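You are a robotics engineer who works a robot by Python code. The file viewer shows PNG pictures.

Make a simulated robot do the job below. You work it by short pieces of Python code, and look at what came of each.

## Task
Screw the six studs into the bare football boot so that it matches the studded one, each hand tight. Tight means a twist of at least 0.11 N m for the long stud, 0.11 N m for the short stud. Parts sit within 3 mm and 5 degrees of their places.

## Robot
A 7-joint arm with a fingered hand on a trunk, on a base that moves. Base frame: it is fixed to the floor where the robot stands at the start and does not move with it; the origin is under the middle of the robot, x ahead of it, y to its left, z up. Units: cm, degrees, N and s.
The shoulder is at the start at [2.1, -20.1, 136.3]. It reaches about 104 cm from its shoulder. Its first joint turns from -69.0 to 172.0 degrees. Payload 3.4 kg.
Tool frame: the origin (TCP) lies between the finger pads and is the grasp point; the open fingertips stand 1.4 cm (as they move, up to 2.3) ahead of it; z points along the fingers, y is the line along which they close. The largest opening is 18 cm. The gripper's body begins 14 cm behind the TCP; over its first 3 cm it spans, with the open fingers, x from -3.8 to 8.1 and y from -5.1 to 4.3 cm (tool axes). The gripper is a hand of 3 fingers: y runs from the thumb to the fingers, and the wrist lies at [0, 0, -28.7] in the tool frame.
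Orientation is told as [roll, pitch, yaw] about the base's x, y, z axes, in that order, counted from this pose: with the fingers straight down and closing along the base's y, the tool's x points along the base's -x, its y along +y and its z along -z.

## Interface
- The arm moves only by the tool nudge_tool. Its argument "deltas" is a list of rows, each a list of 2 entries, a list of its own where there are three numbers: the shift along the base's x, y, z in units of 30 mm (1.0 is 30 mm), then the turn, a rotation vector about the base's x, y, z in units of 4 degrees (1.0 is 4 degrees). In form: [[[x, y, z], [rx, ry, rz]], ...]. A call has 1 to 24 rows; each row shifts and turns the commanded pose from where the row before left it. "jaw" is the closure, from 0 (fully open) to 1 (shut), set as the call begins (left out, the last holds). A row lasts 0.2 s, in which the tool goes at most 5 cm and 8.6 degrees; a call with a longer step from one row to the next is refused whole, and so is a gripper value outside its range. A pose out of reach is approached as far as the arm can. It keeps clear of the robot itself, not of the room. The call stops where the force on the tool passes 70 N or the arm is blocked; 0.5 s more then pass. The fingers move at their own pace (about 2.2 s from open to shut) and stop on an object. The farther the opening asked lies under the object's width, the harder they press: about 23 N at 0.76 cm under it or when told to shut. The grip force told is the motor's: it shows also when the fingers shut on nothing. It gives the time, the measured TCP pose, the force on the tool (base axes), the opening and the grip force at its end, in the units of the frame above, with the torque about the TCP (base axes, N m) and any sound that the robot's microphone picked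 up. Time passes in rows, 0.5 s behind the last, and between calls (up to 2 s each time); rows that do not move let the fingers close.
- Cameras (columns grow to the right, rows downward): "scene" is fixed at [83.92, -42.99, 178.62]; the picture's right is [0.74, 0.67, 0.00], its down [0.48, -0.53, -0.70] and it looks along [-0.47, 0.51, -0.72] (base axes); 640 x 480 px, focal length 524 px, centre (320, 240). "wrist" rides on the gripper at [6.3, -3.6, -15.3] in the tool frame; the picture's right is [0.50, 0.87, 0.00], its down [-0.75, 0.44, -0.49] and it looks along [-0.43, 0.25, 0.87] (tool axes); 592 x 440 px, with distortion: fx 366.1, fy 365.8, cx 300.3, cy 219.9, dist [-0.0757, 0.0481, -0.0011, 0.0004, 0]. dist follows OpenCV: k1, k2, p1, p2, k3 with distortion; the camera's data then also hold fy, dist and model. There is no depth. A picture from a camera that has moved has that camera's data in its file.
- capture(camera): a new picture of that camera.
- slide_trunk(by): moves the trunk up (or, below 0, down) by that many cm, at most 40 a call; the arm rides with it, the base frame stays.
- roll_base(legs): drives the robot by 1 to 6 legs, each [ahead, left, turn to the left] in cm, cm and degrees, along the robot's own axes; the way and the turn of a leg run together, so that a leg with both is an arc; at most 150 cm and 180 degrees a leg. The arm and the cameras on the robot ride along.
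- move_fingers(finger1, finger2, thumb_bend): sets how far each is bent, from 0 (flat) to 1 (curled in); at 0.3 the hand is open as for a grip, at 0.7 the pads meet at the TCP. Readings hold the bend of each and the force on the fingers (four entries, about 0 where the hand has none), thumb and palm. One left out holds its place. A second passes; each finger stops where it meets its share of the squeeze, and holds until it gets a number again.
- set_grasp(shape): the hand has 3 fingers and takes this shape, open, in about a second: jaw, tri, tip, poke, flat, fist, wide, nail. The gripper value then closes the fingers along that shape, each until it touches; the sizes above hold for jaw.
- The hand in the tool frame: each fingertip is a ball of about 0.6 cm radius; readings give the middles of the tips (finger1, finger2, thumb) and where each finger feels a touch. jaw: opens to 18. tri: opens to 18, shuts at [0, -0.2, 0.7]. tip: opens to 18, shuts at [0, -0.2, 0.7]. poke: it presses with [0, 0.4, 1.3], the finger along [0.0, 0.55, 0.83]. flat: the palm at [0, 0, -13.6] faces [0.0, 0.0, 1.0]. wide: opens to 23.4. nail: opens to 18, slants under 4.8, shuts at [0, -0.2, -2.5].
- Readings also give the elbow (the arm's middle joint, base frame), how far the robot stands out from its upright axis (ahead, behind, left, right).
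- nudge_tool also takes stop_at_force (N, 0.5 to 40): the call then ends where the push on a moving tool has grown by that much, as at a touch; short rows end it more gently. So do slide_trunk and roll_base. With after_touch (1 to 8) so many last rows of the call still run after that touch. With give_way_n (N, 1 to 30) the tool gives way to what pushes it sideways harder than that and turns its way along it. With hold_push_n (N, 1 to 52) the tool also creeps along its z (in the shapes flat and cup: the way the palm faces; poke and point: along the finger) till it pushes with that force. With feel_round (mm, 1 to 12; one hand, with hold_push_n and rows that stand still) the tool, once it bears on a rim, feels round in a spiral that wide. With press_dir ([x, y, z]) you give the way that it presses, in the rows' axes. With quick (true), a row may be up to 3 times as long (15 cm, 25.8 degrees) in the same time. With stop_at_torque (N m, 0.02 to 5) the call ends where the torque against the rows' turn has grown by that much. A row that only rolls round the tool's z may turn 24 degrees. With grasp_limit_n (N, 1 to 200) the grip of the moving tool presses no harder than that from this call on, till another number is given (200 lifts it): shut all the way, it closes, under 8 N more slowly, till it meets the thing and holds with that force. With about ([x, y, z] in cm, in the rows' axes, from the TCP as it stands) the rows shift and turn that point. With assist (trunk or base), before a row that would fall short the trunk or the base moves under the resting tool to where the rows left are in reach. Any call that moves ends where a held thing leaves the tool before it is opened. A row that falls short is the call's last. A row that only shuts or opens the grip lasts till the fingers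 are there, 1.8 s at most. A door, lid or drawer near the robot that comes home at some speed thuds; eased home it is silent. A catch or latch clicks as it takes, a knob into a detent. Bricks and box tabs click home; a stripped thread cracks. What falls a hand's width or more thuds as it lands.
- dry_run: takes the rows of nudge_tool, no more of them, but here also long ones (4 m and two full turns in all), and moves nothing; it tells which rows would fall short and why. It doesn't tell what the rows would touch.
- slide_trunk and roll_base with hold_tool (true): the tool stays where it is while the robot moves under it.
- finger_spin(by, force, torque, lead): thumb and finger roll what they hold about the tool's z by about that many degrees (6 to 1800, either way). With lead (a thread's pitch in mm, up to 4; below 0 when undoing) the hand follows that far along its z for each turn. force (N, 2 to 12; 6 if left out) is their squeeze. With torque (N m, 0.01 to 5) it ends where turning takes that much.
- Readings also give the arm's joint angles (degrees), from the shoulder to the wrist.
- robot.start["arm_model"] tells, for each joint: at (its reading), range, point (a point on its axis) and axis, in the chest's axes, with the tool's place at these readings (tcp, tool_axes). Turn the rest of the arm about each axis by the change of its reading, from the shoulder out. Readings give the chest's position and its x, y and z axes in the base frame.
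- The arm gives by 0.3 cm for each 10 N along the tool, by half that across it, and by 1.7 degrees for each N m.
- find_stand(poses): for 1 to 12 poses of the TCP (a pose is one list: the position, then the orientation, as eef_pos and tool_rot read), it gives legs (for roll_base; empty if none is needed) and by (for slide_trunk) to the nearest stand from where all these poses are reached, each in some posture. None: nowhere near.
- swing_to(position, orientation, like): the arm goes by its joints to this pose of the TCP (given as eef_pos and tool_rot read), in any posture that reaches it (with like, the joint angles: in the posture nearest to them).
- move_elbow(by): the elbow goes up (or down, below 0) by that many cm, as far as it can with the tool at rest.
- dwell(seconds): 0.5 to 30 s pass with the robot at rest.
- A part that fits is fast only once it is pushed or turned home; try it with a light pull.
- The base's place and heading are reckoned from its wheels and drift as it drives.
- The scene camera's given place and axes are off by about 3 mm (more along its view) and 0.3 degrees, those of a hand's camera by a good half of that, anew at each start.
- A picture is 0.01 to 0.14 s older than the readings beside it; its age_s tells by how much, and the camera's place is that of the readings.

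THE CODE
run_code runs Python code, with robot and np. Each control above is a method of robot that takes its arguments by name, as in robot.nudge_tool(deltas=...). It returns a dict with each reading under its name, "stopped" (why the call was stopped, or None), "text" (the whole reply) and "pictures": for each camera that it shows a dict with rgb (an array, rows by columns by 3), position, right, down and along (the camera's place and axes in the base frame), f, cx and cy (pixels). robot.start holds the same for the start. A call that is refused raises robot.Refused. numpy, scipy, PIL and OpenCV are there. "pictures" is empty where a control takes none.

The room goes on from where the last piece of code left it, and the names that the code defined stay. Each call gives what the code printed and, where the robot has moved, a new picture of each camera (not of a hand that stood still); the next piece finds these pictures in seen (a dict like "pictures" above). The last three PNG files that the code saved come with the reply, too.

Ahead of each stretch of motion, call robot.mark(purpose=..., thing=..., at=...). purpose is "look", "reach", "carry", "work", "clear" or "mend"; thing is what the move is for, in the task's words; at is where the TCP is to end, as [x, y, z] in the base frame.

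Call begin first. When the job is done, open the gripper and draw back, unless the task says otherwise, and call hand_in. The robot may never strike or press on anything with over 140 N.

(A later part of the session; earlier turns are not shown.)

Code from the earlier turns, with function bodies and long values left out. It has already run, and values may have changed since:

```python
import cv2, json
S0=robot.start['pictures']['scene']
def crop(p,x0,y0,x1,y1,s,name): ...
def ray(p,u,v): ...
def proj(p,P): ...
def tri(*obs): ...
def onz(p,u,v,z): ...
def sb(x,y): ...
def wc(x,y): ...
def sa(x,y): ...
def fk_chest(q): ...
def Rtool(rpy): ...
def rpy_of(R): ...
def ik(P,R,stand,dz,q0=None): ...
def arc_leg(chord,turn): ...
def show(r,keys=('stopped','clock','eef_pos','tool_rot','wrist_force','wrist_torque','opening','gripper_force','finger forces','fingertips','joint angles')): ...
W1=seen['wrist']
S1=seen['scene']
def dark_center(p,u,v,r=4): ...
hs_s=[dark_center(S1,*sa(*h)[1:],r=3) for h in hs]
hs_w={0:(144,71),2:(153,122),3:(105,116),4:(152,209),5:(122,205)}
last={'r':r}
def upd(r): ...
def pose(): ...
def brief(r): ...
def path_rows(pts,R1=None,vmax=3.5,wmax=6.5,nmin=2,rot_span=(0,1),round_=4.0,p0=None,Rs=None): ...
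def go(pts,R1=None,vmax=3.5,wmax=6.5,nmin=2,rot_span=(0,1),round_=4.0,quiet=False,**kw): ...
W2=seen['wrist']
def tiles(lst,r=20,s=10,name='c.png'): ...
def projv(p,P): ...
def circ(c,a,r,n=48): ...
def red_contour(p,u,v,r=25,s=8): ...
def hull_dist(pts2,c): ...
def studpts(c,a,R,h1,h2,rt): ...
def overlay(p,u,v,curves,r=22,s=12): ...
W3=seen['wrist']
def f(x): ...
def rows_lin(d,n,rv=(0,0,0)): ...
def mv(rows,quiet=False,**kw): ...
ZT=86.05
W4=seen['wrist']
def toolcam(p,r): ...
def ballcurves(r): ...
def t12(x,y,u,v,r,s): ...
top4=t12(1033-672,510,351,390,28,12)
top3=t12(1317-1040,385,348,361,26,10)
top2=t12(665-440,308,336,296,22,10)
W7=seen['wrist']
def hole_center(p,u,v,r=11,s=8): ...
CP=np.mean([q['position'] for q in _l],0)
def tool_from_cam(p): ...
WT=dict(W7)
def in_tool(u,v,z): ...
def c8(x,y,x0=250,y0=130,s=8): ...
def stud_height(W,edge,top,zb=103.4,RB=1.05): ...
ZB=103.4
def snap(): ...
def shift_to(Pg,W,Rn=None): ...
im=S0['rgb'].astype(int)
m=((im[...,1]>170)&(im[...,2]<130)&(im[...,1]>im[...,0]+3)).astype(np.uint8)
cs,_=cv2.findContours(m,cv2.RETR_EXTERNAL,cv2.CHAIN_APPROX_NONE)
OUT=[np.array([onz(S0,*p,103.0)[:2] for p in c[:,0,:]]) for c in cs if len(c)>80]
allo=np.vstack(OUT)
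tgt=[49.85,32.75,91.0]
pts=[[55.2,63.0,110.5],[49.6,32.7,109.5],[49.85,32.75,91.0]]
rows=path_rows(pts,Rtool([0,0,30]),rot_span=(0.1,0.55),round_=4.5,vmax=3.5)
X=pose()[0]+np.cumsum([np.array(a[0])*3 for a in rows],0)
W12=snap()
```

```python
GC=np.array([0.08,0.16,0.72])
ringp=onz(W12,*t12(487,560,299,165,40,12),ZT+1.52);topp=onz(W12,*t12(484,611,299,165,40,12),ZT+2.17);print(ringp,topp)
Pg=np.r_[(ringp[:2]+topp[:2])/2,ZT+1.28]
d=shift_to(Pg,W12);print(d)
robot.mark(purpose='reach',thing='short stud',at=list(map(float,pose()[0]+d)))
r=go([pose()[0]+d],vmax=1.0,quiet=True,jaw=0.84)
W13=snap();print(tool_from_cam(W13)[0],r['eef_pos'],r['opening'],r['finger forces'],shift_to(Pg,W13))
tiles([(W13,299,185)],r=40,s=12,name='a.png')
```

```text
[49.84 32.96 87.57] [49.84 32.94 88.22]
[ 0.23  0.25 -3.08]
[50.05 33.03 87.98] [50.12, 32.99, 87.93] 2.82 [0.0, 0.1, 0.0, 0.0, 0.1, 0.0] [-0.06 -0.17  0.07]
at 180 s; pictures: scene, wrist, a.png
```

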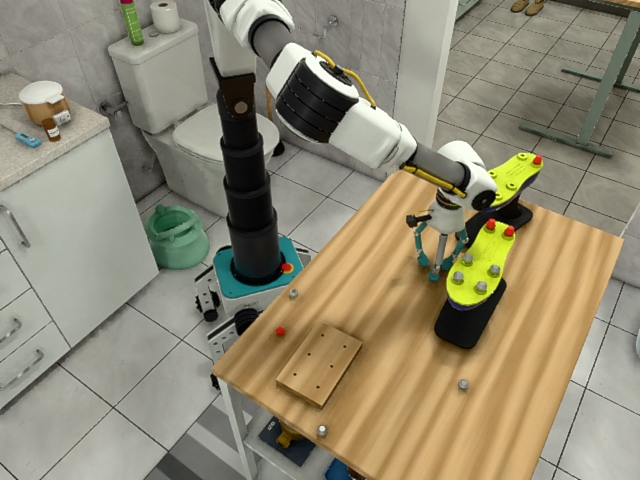

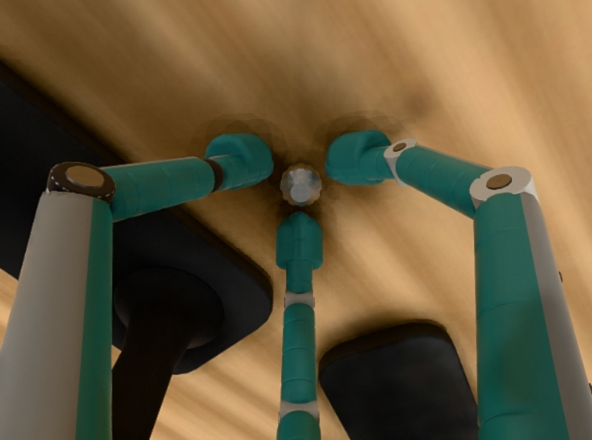

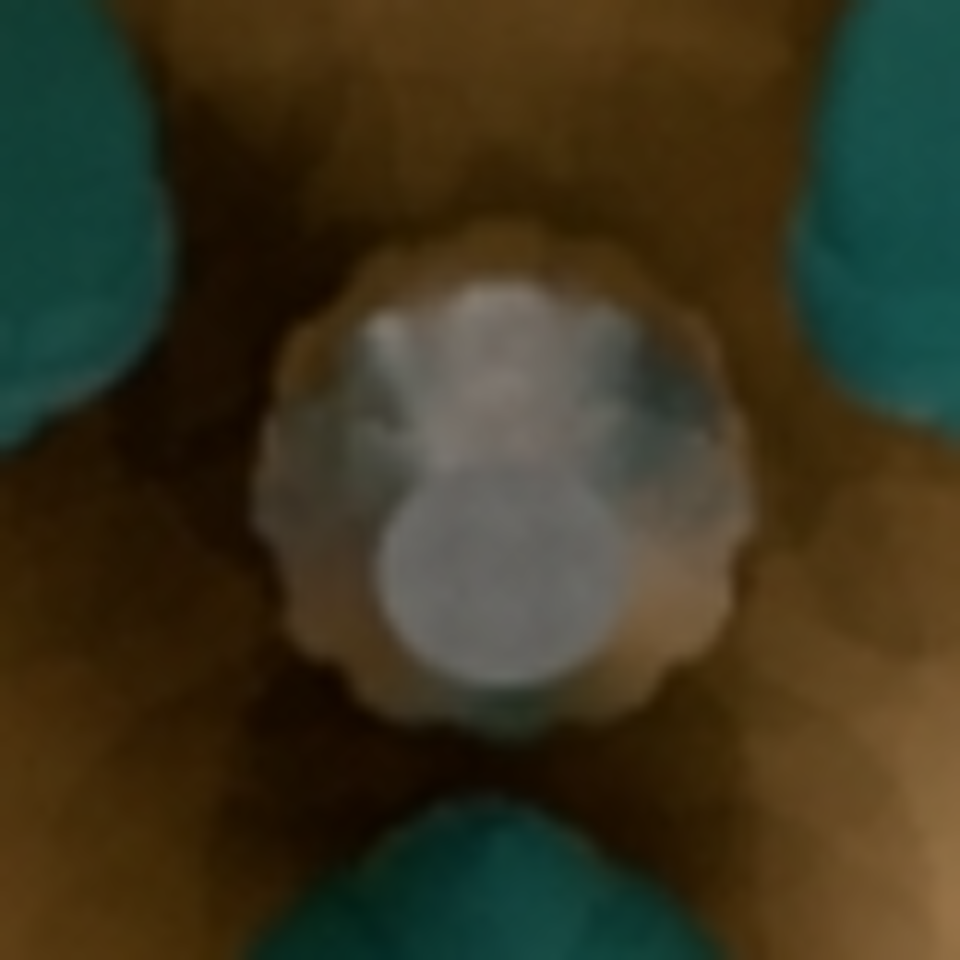

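```python
ringp=onz(W13,*t12(503,508,299,185,40,12),ZT+1.52);topp=onz(W13,*t12(503,572,299,185,40,12),ZT+2.17);print(ringp,topp)
Pg=np.r_[(ringp[:2]+topp[:2])/2,ZT+1.28]
d=shift_to(Pg,W13);print(d)
r=mv(rows_lin(d,1),quiet=True)
Wa=snap();print(shift_to(Pg,Wa))
r=mv(rows_lin([0,0,0],1),jaw=1.0,grasp_limit_n=7)
Wb=snap()
tiles([(Wa,299,185),(Wb,299,185)],r=32,s=12,name='a.png')
```

```text
[49.83 33.   87.57] [49.81 32.98 88.22]
[-0.08 -0.14  0.07]
[-0.02  0.01  0.15]
stopped: None
clock: 182.6 | eef_pos: [49.94, 32.9, 87.96] | tool_rot: [-0.2, 0.0, 30.3] | wrist_force: [0.0, -0.2, 0.4] | wrist_torque: [0.01, 0.0, 0.02] | opening: 1.53 | gripper_force: 7.2 | finger forces: [6.2, 6.2, 0.0, 0.1, 6.4, 0.1] | fingertips: [[1.32, 0.66, 0.63], [-1.19, 0.67, 0.69], [-0.04, -1.19, 0.66]] | joint angles: [39.2, 94.2, -75.7, 92.2, -86.9, 53.4, 118.6]
   > mean force: [0.06, 0.03, 0.18]
   > touch: [[0.86, 0.53, 0.68], [-0.79, 0.5, 0.72], [-0.04, -0.75, 0.73]]
   > joints allow a turn about the tool's z of: [50.0, -290.0]
at 183 s; pictures: scene, wrist, a.png
```

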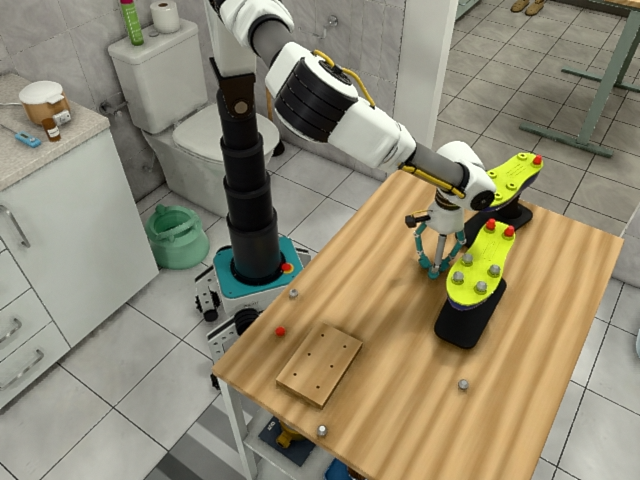

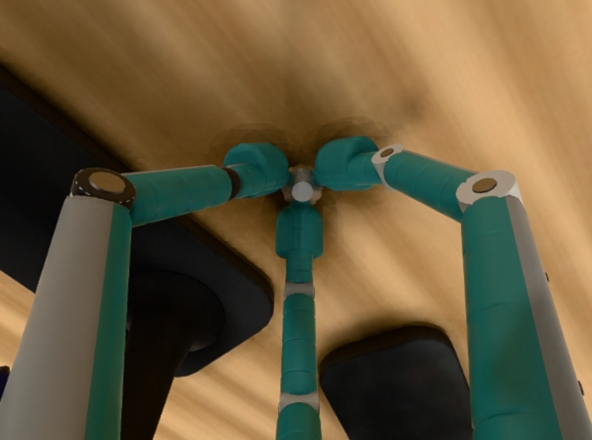

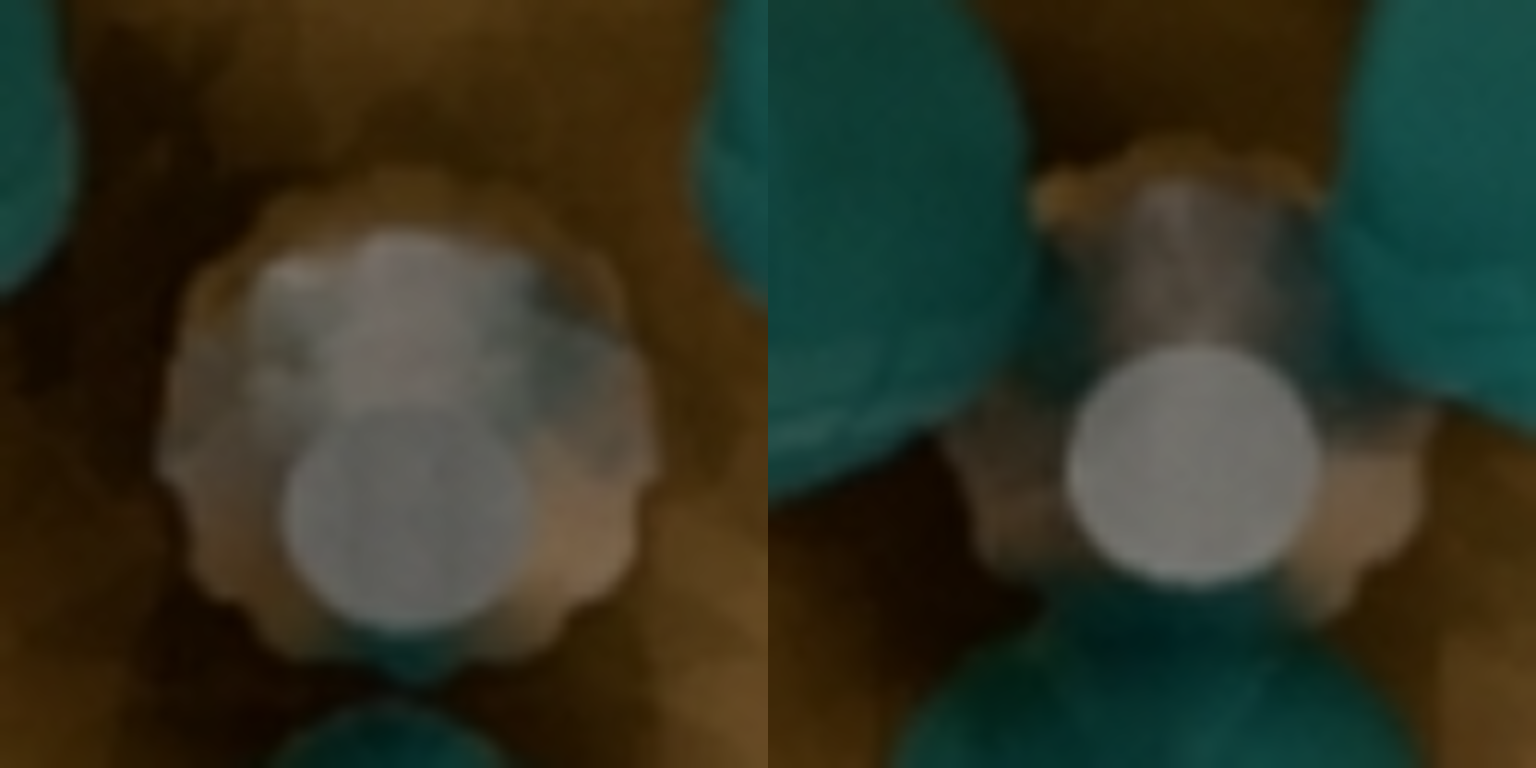

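```python
GC=np.array([0.15,0.16,0.72])
HW={i:onz(W1,*dark_center(W1,u,v,5),ZB) for i,(u,v) in hs_w.items()}
off=np.array([55.12,63.04,ZB])-HW[5];print(HW,off)
HS={i:onz(S1,*hs_s[i],103.58) for i in range(6)}
H={i:HW[i]+off for i in HW};H[1]=H[0]+HS[1]-HS[0];print(H)
Rn=Rtool([0,0,105])
tgt=H[1]+[0,0,5.7]-Rn@np.array([.15,.16,0])
pts=[[49.9,32.9,110],tgt]
rows=path_rows(pts,Rn,rot_span=(0.33,1),round_=5,wmax=8.3)
print(len(rows),robot.dry_run(deltas=rows)['text'])
robot.mark(purpose='carry',thing='short stud',at=list(map(float,tgt)))
r=mv(rows)
W14=snap();print(tool_from_cam(W14)[0],rpy_of(tool_from_cam(W14)[1]))
crop(W14,250,110,390,220,8,'a.png')
```

```text
{0: array([ 49.82,  47.27, 103.4 ]), 2: array([ 49.62,  52.52, 103.4 ]), 3: array([ 54.98,  51.9 , 103.4 ]), 4: array([ 51.57,  63.35, 103.4 ]), 5: array([ 55.34,  62.94, 103.4 ])} [-0.22  0.1   0.  ]
{0: array([ 49.59,  47.37, 103.4 ]), 2: array([ 49.4 ,  52.62, 103.4 ]), 3: array([ 54.75,  52.  , 103.4 ]), 4: array([ 51.35,  63.45, 103.4 ]), 5: array([ 55.12,  63.04, 103.4 ]), 1: array([ 54.05,  46.86, 103.4 ])}
16 every row is in reach
fingertips at the last pose, as now bent (base frame): [[53.9, 45.5, 108.4], [53.3, 47.9, 108.4], [55.4, 47.3, 108.4]]
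stopped: None
clock: 186.4 | eef_pos: [54.27, 46.95, 109.23] | tool_rot: [-0.1, 0.2, 104.7] | wrist_force: [-0.5, 0.3, -0.1] | wrist_torque: [0.01, 0.03, -0.01] | opening: 1.56 | gripper_force: 6.9 | finger forces: [6.4, 6.4, 0.0, 0.0, 6.0, 0.1] | fingertips: [[1.15, 0.74, 0.72], [-1.19, 0.67, 0.69], [-0.04, -1.19, 0.66]] | joint angles: [57.9, 80.1, -50.5, 83.0, -95.7, 96.9, 47.6]
   > touch: [[0.92, 0.65, 0.68], [-0.88, 0.51, 0.73], [-0.07, -0.9, 0.74]]
   > joints allow a turn about the tool's z of: [120.0, -220.0]
[ 54.39  47.16 109.3 ] [  0.01   0.26 104.8 ]
at 186 s; pictures: scene, wrist, a.png
```

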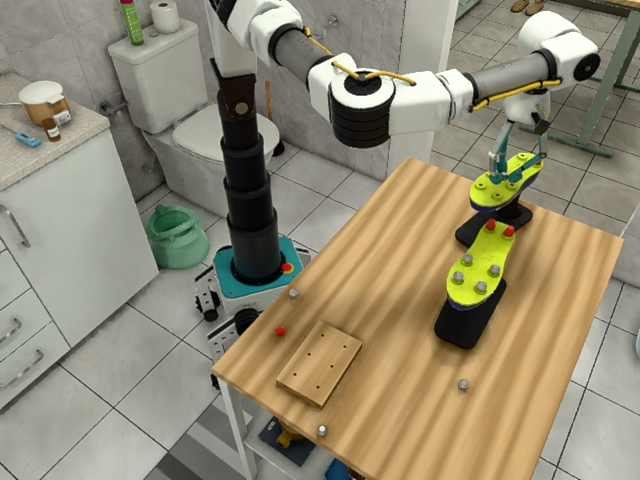

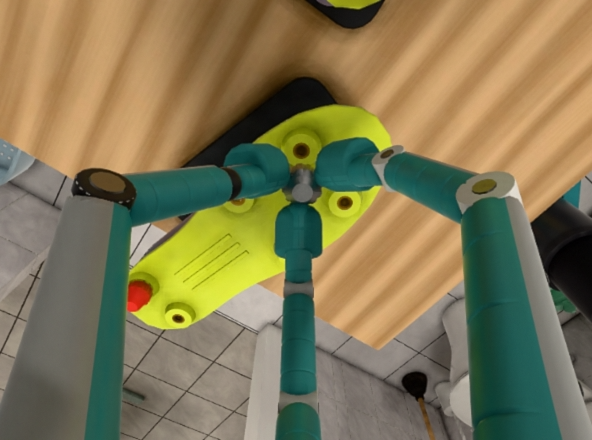

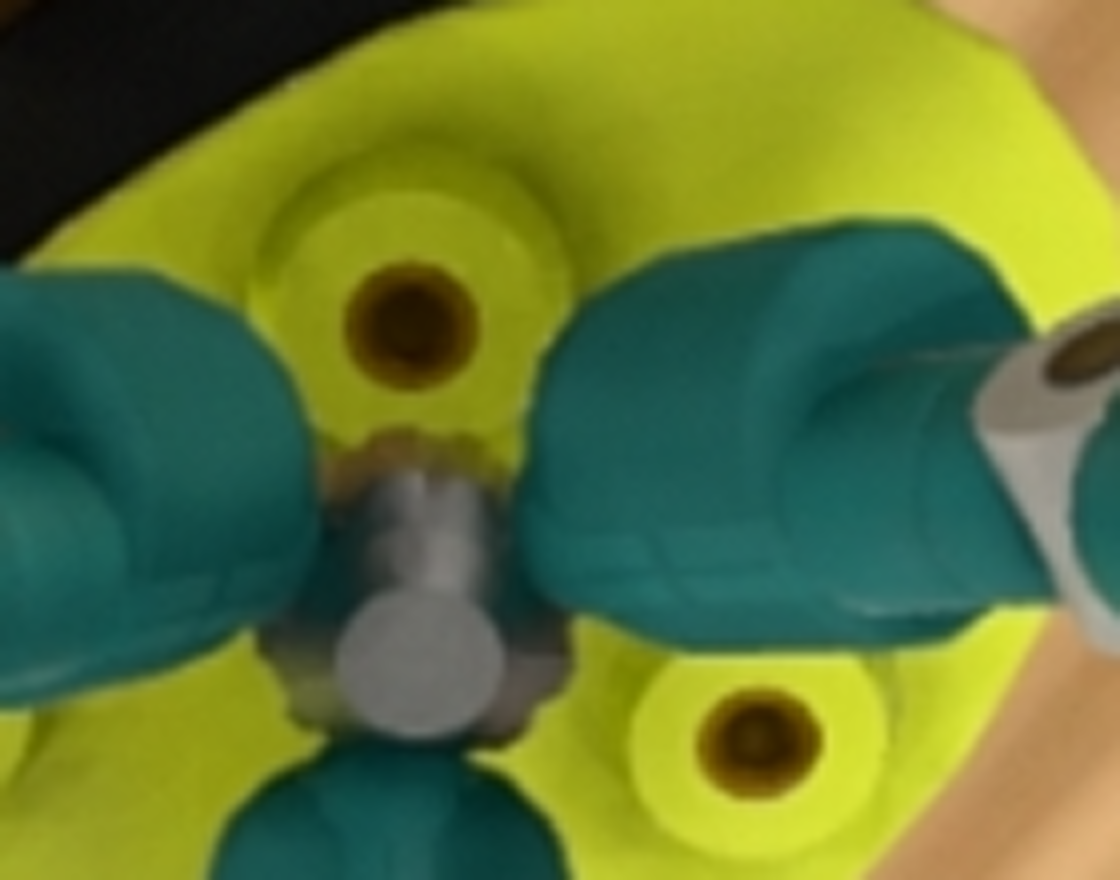

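```python
h1,_=hole_center(W14,301,150);h0,_=hole_center(W14,344.5,202.5);h4,_=hole_center(W14,178,318,r=8)
print(h1,h0,h4)
print('h0',tri((W14,*h0),(W1,*dark_center(W1,*hs_w[0],5))))
print('h4',tri((W14,*h4),(W7,364.3,133.3)),tri((W14,*h4),(W1,*dark_center(W1,*hs_w[4],5))))
dep=Wa['position'][2]-(ZT+2.17);print(dep)
top=in_tool(*c8(419,664,250,110),CP[2]+dep);print(top)
t,R=tool_from_cam(W14);tip=t+R@(top+[0,0,2.17]);print('tip',tip)
for z in (103.3,103.4,103.5): print(onz(W14,*h1,z))
```

```text
[300.9  150.37] [344.35 202.5 ] [177.71 318.23]
h0 (array([ 49.82,  47.35, 103.44]), [0.089, 0.089])
h4 (array([ 51.43,  63.51, 103.44]), [0.14, 0.14]) (array([ 51.57,  63.37, 103.54]), [0.092, 0.092])
15.010000000000005
[ 0.28  0.13 -0.31]
tip [ 54.34  46.85 107.44]
[ 54.26  46.97 103.3 ]
[ 54.29  46.95 103.4 ]
[ 54.31  46.92 103.5 ]
at 186 s; pictures: none, as the robot has not moved
```

```python
ZB=103.45
H[1]=onz(W14,*h1,ZB);H[0]=onz(W14,*h0,ZB)
d=H[1]-tip;print(d)
robot.mark(purpose='carry',thing='short stud',at=list(map(float,pose()[0]+d-[0,0,.4])))
r=mv(path_rows([pose()[0]+d+[0,0,0.4]],vmax=0.9)+rows_lin([0,0,-1.2],10),stop_at_force=2.5)
W15=snap();print(tool_from_cam(W15)[0],rpy_of(tool_from_cam(W15)[1]))
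tiles([(W14,299,185),(W15,299,185)],r=32,s=12,name='a.png')
```

```text
[-0.04  0.08 -3.99]
stopped: stopped in row 15: the force on the tool changed by as much as was asked; the commanded pose now lies on the row's line, as far along as the tool got
clock: 190.3 | eef_pos: [54.35, 47.02, 104.89] | tool_rot: [0.1, 0.2, 104.6] | wrist_force: [1.2, -1.8, 1.5] | wrist_torque: [-0.04, -0.01, 0.02] | opening: 1.63 | gripper_force: 6.8 | finger forces: [7.3, 5.6, 0.0, 0.0, 6.1, 0.1] | fingertips: [[1.2, 0.73, 0.62], [-1.19, 0.67, 0.69], [0.0, -1.29, 0.71]] | joint angles: [53.7, 79.9, -52.1, 82.8, -95.7, 91.2, 47.7]
   > touch: [[0.87, 0.42, 0.7], [-0.8, 0.49, 0.64], [-0.02, -0.93, 0.73]]
   > joints allow a turn about the tool's z of: [120.0, -220.0]
   > stopped in row 15: the force on the tool changed by as much as was asked; the commanded pose now lies on the row's line, as far along as the tool got
[ 54.24  47.23 104.99] [ -0.07   0.26 104.61]
at 190 s; pictures: scene, wrist, a.png
```

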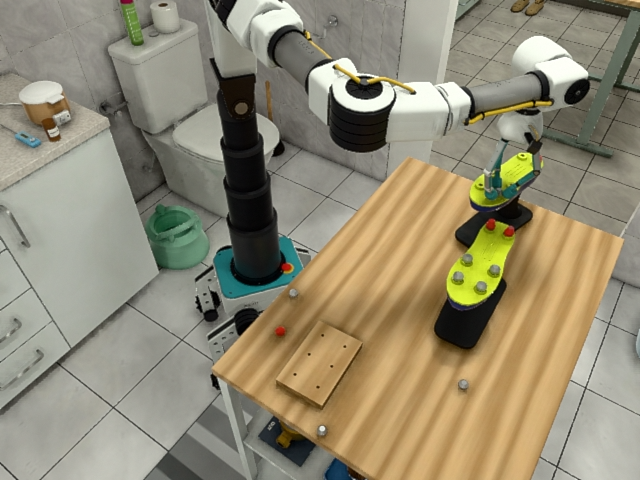

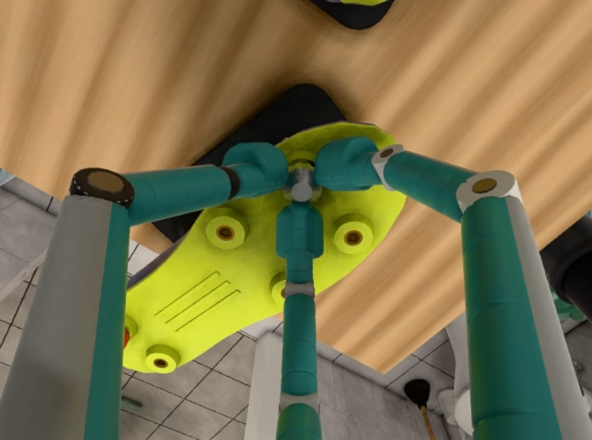

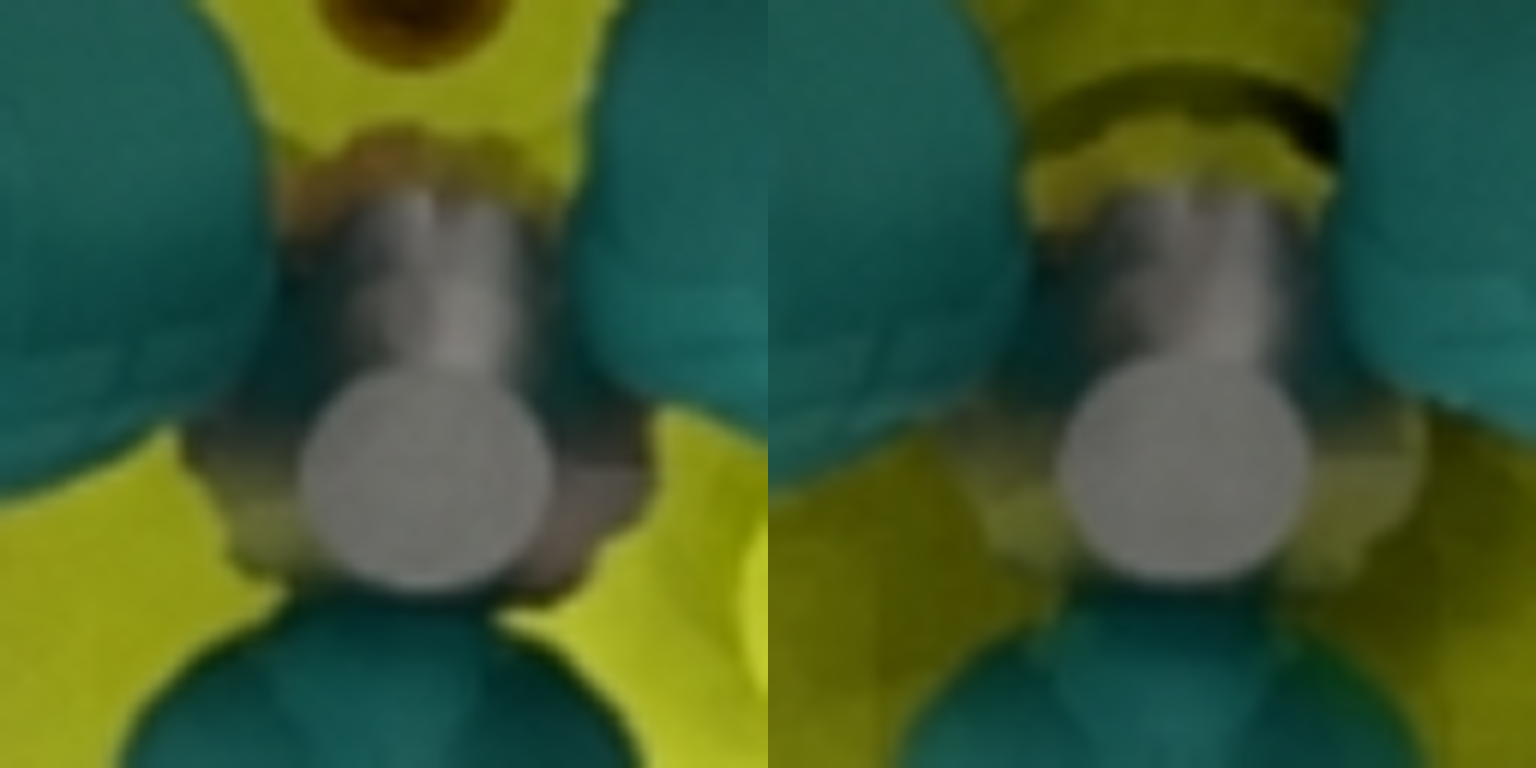

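```python
def zaxis(): return pose()[1][:,2]
def roll_rows(ang,step=22,ease=True):
    """ang>0: about the tool's +z (clockwise from above)"""
    z=zaxis()
    for n in range(1,25):
        k=np.arange(n)+.5;w=np.minimum(1,np.minimum(k,n-k)/1.2) if ease else np.ones(n)
        a=w/w.sum()*ang
        if np.abs(a).max()<=step: break
    return [[[0.,0.,0.],list(map(float,z*x/4))] for x in a]
robot.mark(purpose='work',thing='short stud',at=list(map(float,pose()[0]-[0,0,.3])))
rows=roll_rows(115,step=8.4)
for i in range(3): rows[i][0]=[0.04/9,-0.06/9,-0.12/9]
r=mv(rows,stop_at_torque=0.1,about=list(map(float,pose()[1]@[0,0.06,0])))
W16=snap();print(tool_from_cam(W16)[0],rpy_of(tool_from_cam(W16)[1]))
tiles([(W15,299,185),(W16,299,185)],r=32,s=12,name='a.png')
```

```text
stopped: None
clock: 194.1 | eef_pos: [54.16, 46.88, 104.67] | tool_rot: [0.0, -0.1, -10.2] | wrist_force: [1.3, -1.1, 2.8] | wrist_torque: [-0.02, -0.01, 0.04] | opening: 1.62 | gripper_force: 7.8 | finger forces: [5.6, 6.5, 0.1, 0.0, 6.9, 0.0] | fingertips: [[1.0, 0.67, 0.67], [-1.32, 0.56, 0.73], [0.0, -1.29, 0.71]] | joint angles: [50.6, 79.9, -48.7, 83.2, -96.1, 91.4, 162.6]
   > touch: [[0.81, 0.55, 0.61], [-0.89, 0.45, 0.72], [-0.03, -0.93, 0.74]]
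   > joints allow a turn about the tool's z of: [0.0, -330.0]
[ 54.18  46.74 104.9 ] [  0.03  -0.09 -10.09]
at 194 s; pictures: scene, wrist, a.png
```

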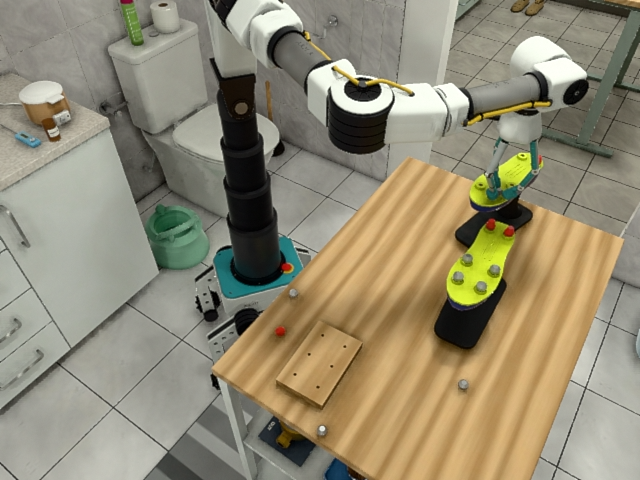

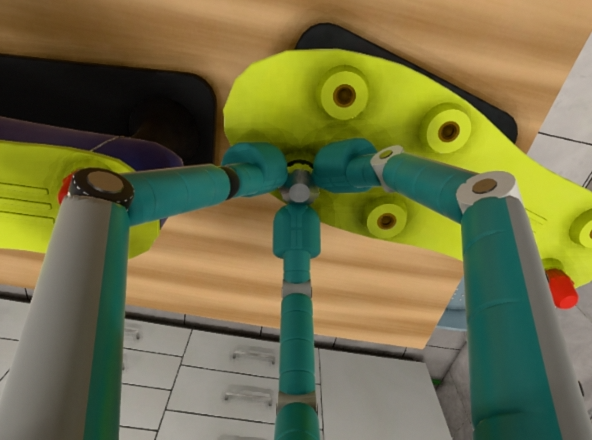

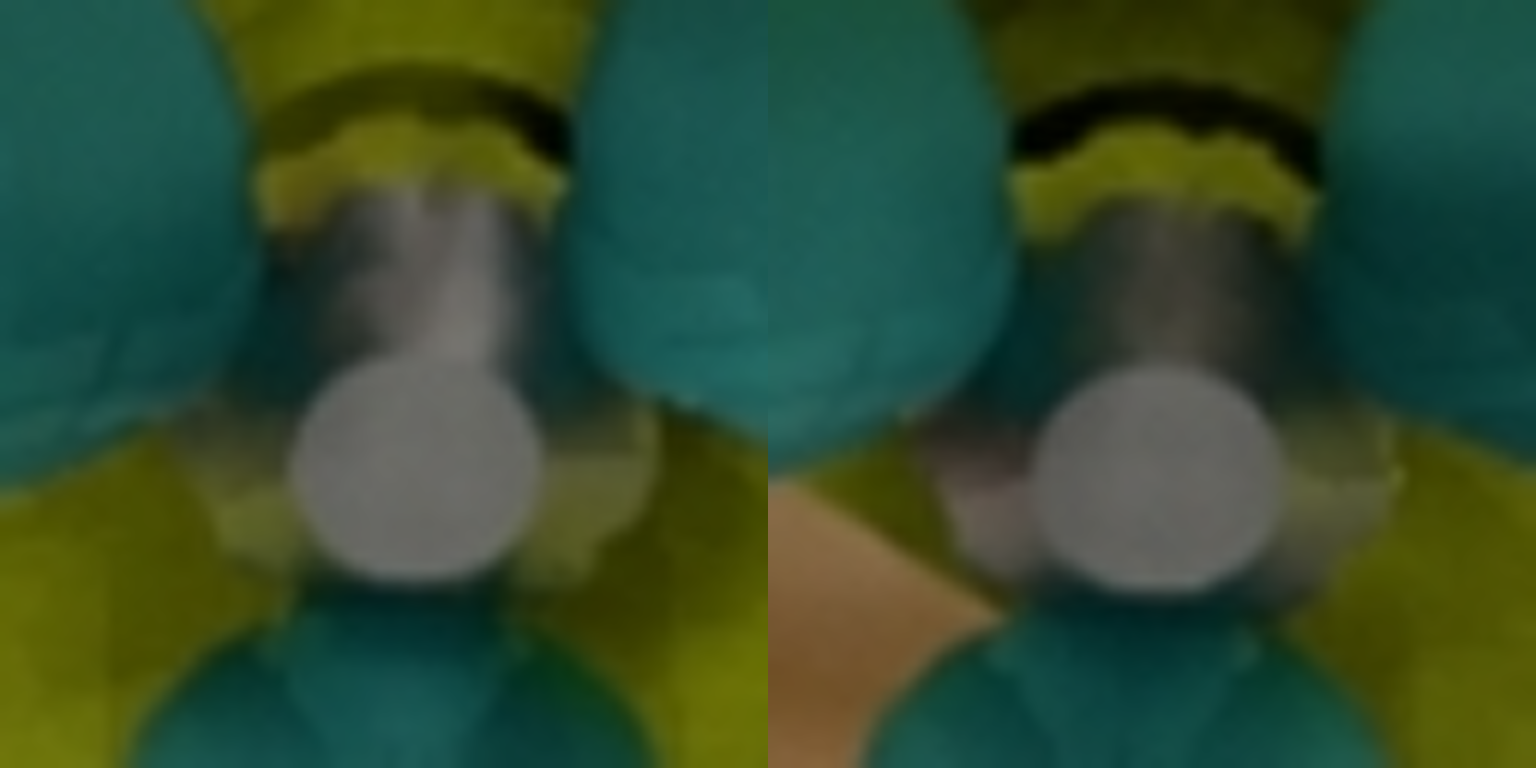

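```python
r=mv(rows_lin([0,0,0],1)+roll_rows(-290),jaw=0.86)
W17=snap();print(tool_from_cam(W17)[0],rpy_of(tool_from_cam(W17)[1]))
tiles([(W16,299,185),(W17,299,185)],r=32,s=12,name='a.png')
```

```text
stopped: None
clock: 198.6 | eef_pos: [54.15, 46.91, 104.63] | tool_rot: [0.4, -0.1, -80.1] | wrist_force: [0.8, -0.1, -0.3] | wrist_torque: [-0.03, 0.01, 0.02] | opening: 2.45 | gripper_force: 0.1 | finger forces: [0.0, 0.0, 0.0, 0.0, 0.0, 0.0] | fingertips: [[1.58, 0.91, 0.79], [-1.66, 0.81, 0.66], [0.02, -1.93, 0.67]] | joint angles: [51.4, 80.2, -50.2, 83.6, -96.0, 90.5, -127.1]
   > joints allow a turn about the tool's z of: [290.0, -40.0]
[ 54.    46.86 104.8 ] [  0.37   0.06 -80.27]
at 199 s; pictures: scene, wrist, a.png
```

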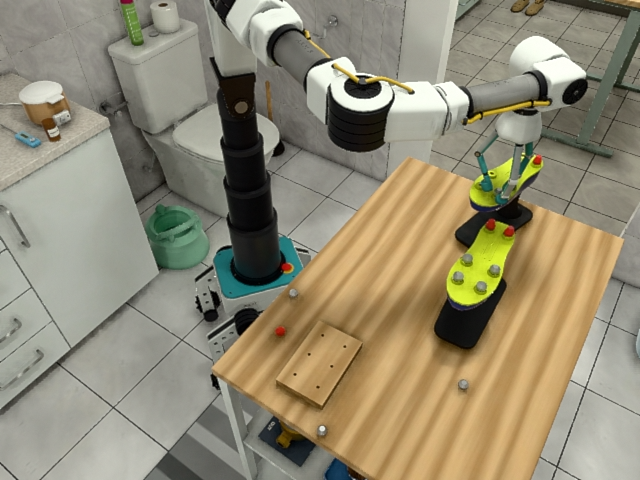

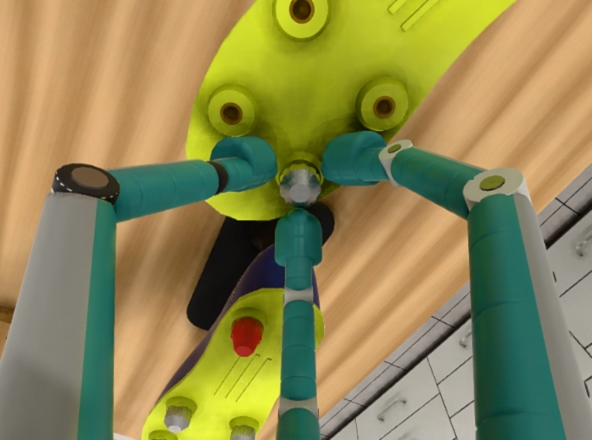

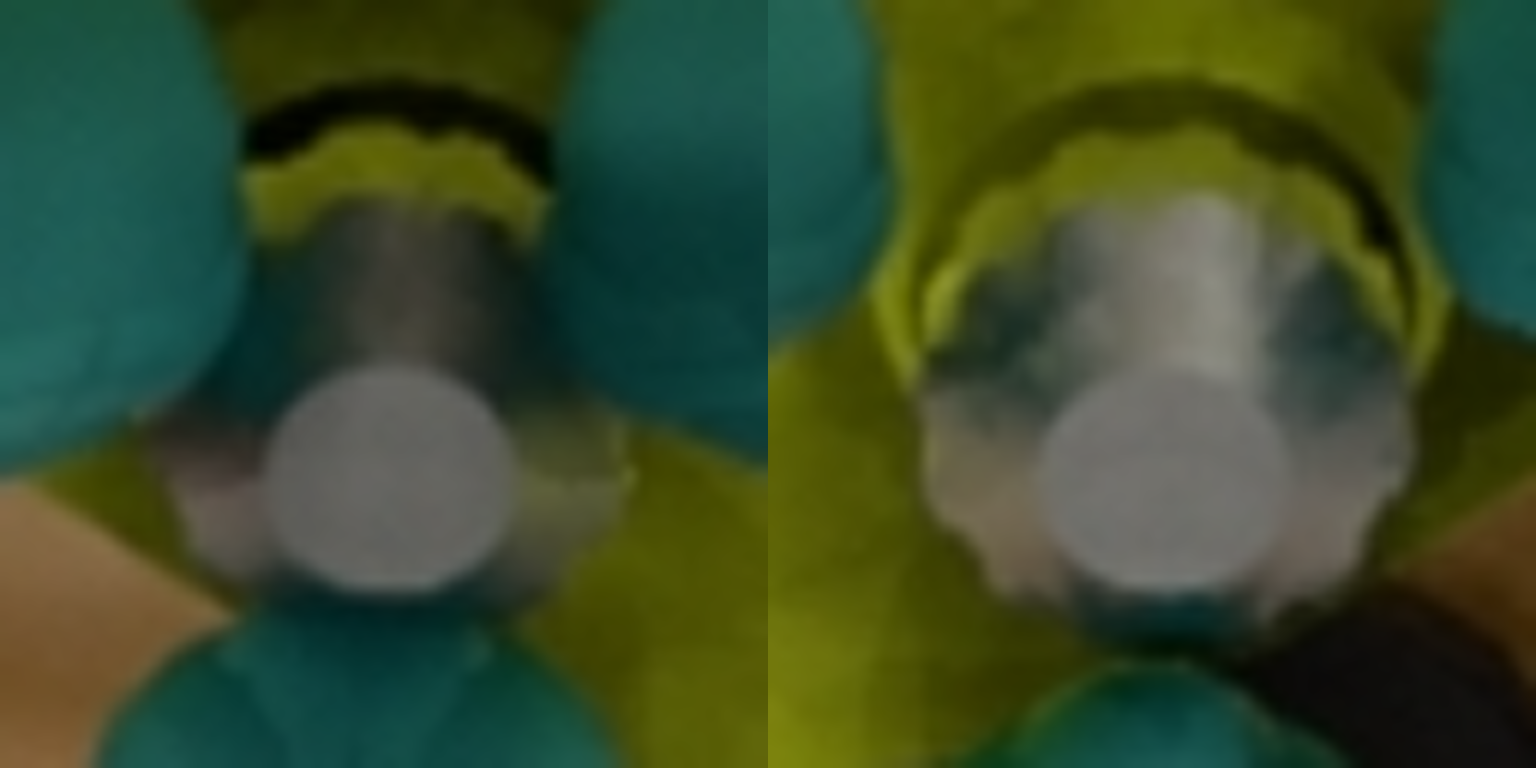

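```python
def line(r,tag=''):
    extra=[l for l in r['text'].split('\n') if 'sound' in l or 'heard' in l]
    print(tag,r['clock'],r['eef_pos'],r['tool_rot'],'F',r['wrist_force'],'T',r['wrist_torque'],'op',r['opening'],r['finger forces'],'q7',r['joint angles'][6],r['stopped'],extra)
def run_down(n,q_lo=-128,q_hi=162,first_back=False,grip=7,tq=0.09,jaw_open=0.86):
    tot=0
    for i in range(n):
        if i or first_back:
            r=mv(rows_lin([0,0,0],1)+roll_rows(q_lo-last['r']['joint angles'][6]),jaw=jaw_open,quiet=True)
            if r['stopped']: line(r,'back');return r
        q=last['r']['joint angles'][6]
        r=mv(rows_lin([0,0,0],1)+roll_rows(q_hi-q),jaw=1.0,grasp_limit_n=grip,stop_at_torque=tq,quiet=True)
        tot+=r['joint angles'][6]-q;line(r,f'stroke {i} {tot:.0f}')
        if r['stopped'] or np.linalg.norm(r['wrist_force'][:2])>6: break
    return r
r=run_down(7)
W18=snap();print(tool_from_cam(W18)[0],rpy_of(tool_from_cam(W18)[1]))
tiles([(W17,299,185),(W18,299,185)],r=32,s=12,name='a.png')
```

```text
stroke 0 289 202.6 [54.2, 46.95, 104.77] [-0.4, -0.4, -9.1] F [-0.7, 0.2, 0.1] T [0.05, 0.02, 0.02] op 1.71 [6.3, 6.4, 0.0, 0.0, 5.6, 0.1] q7 161.8 None []
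stroke 1 578 211.5 [54.09, 46.9, 104.64] [-0.7, -0.8, -8.9] F [2.2, 1.3, -0.1] T [0.01, 0.0, 0.05] op 1.68 [5.3, 6.8, 0.1, 0.0, 4.8, 0.0] q7 161.7 None []
stroke 2 868 220.3 [54.13, 46.93, 104.63] [-0.7, -1.2, -8.9] F [-1.9, 1.0, 0.1] T [0.02, 0.04, 0.04] op 1.61 [7.3, 5.9, 0.0, 0.0, 5.7, 0.0] q7 162.2 None []
stroke 3 1158 229.2 [54.2, 46.93, 104.83] [-1.0, -1.2, -8.6] F [1.0, -1.0, 3.9] T [-0.03, 0.01, -0.01] op 1.73 [3.9, 4.6, 0.0, 0.0, 4.4, 0.0] q7 161.8 None []
stroke 4 1447 238.1 [54.28, 46.89, 105.03] [-0.6, -1.9, -8.5] F [0.8, 1.1, 7.2] T [0.01, 0.02, 0.01] op 1.48 [4.7, 4.6, 0.0, 0.0, 3.9, 0.0] q7 162.0 None []
stroke 5 1737 247.7 [54.35, 46.83, 105.15] [-0.7, -1.7, -8.3] F [-0.2, -0.9, 6.1] T [0.01, 0.01, 0.08] op 1.31 [4.5, 4.1, 0.0, 0.0, 5.8, 0.1] q7 161.8 None []
stroke 6 2026 256.9 [54.23, 46.92, 105.08] [-0.5, -1.9, -8.2] F [0.5, 1.3, 6.8] T [0.03, 0.02, 0.06] op 1.54 [4.9, 4.8, 0.0, 0.0, 4.3, 0.1] q7 161.6 None []
[ 54.16  46.72 105.08] [-0.41 -1.88 -8.22]
at 257 s; pictures: scene, wrist, a.png
```

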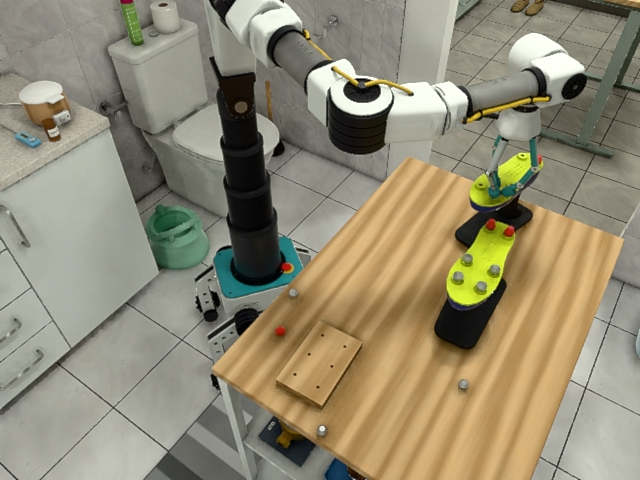

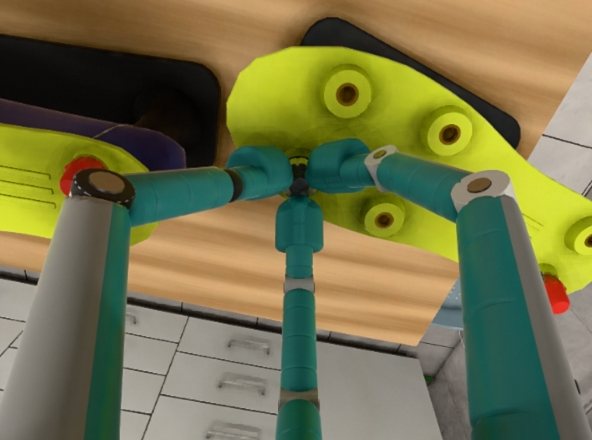

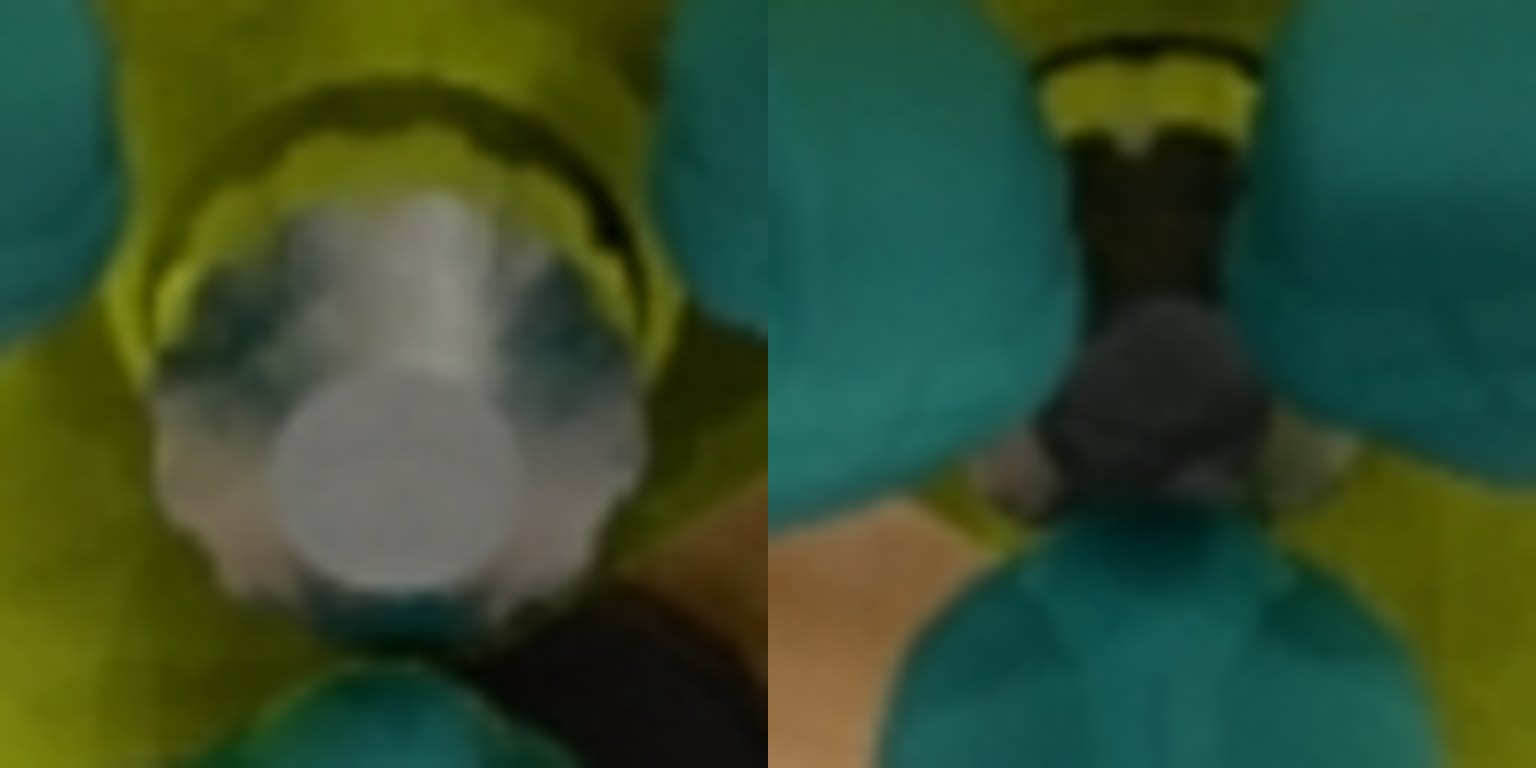

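```python
def roll_rows(ang,step=22,ease=True):
    """ang>0: clockwise from above, about the vertical"""
    for n in range(1,25):
        k=np.arange(n)+.5;w=np.minimum(1,np.minimum(k,n-k)/1.2) if ease else np.ones(n)
        a=w/w.sum()*ang
        if np.abs(a).max()<=step: break
    return [[[0.,0.,0.],[0.,0.,float(-x/4)]] for x in a]
def upright_rv():
    z=tool_from_cam(snap())[1][:,2]+pose()[1][:,2];z/=np.linalg.norm(z)
    return np.degrees(np.cross(z,[0,0,-1]))
rv=upright_rv();print(rv)
robot.mark(purpose='mend',thing='short stud',at=[54.2,46.9,104.35])
r=mv(rows_lin([0,0,0],1)+rows_lin([0,0,-0.33],1,rv=rv)+roll_rows(-90),jaw=0.86)
W19=snap();print(tool_from_cam(W19)[0],rpy_of(tool_from_cam(W19)[1]))
tiles([(W17,299,185),(W19,299,185)],r=32,s=12,name='a.png')
```

```text
[0.72 1.8  0.  ]
stopped: None
clock: 260.4 | eef_pos: [54.35, 47.03, 104.45] | tool_rot: [-0.6, 0.3, 82.0] | wrist_force: [0.1, 0.8, 0.1] | wrist_torque: [0.01, -0.02, 0.01] | opening: 2.62 | gripper_force: 0.0 | finger forces: [0.0, 0.0, 0.0, 0.1, 0.0, 0.0] | fingertips: [[1.64, 0.96, 0.82], [-1.61, 0.97, 0.69], [-0.01, -1.94, 0.7]] | joint angles: [47.0, 79.2, -44.8, 83.3, -97.7, 91.6, 70.5]
   > joints allow a turn about the tool's z of: [100.0, -240.0]
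[ 54.36  46.96 104.5 ] [-0.64  0.21 82.11]
at 260 s; pictures: scene, wrist, a.png
```

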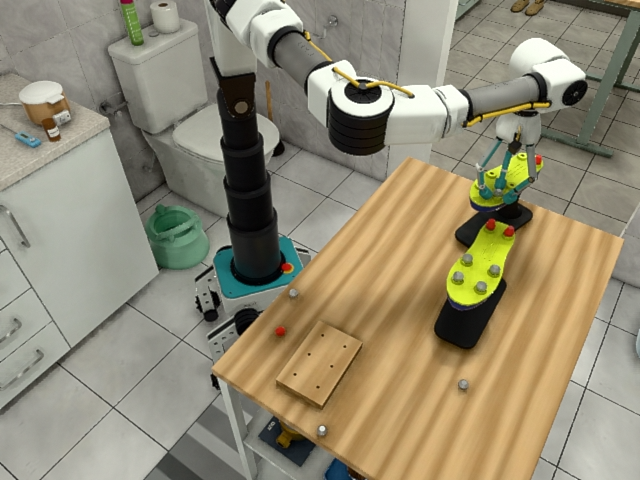

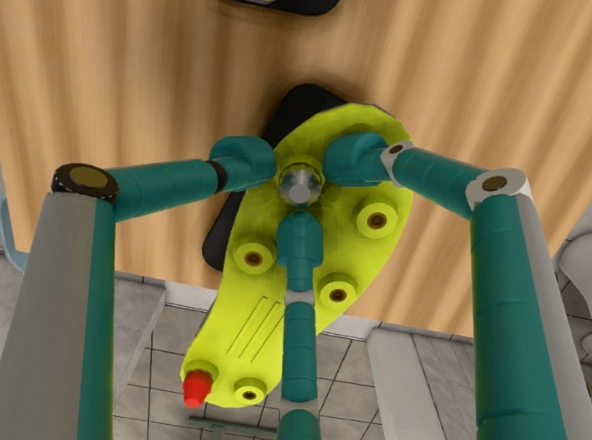

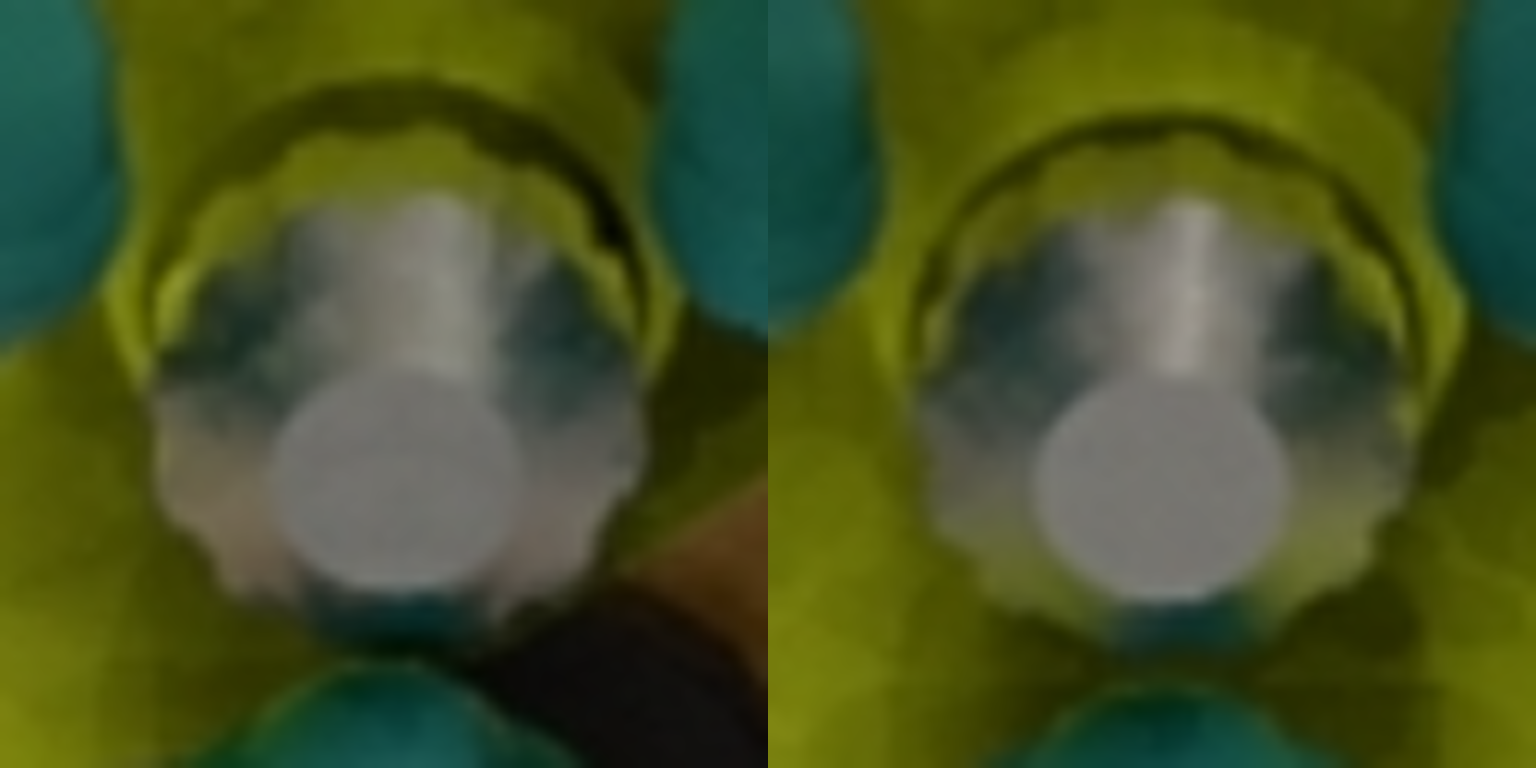

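```python
robot.mark(purpose='work',thing='short stud',at=[54.3,47.0,104.45])
r=mv(rows_lin([0,0,0],1)+rows_lin([0,0,0],23,rv=[0,0,-69]),jaw=1.0,grasp_limit_n=13,stop_at_torque=0.15)
W20=snap()
tiles([(W19,299,185),(W20,299,185)],r=32,s=12,name='a.png')
```

```text
stopped: stopped in row 11: the torque grew by the amount asked; the commanded pose is now the measured one
clock: 264.5 | eef_pos: [54.33, 46.83, 104.43] | tool_rot: [-0.5, 0.1, 55.8] | wrist_force: [-0.6, 1.4, -0.7] | wrist_torque: [0.02, 0.02, 0.16] | opening: 1.75 | gripper_force: 12.9 | finger forces: [11.1, 12.8, 0.1, 0.0, 11.7, 0.0] | fingertips: [[1.14, 0.61, 0.67], [-1.14, 0.7, 0.7], [-0.03, -1.35, 0.58]] | joint angles: [46.3, 79.1, -44.0, 83.2, -97.6, 91.8, 96.7]
   > touch: [[0.82, 0.44, 0.65], [-0.73, 0.55, 0.78], [0.01, -0.9, 0.6]]
   > joints allow a turn about the tool's z of: [70.0, -270.0]
   > stopped in row 11: the torque grew by the amount asked; the commanded pose is now the measured one
at 265 s; pictures: scene, wrist, a.png
```

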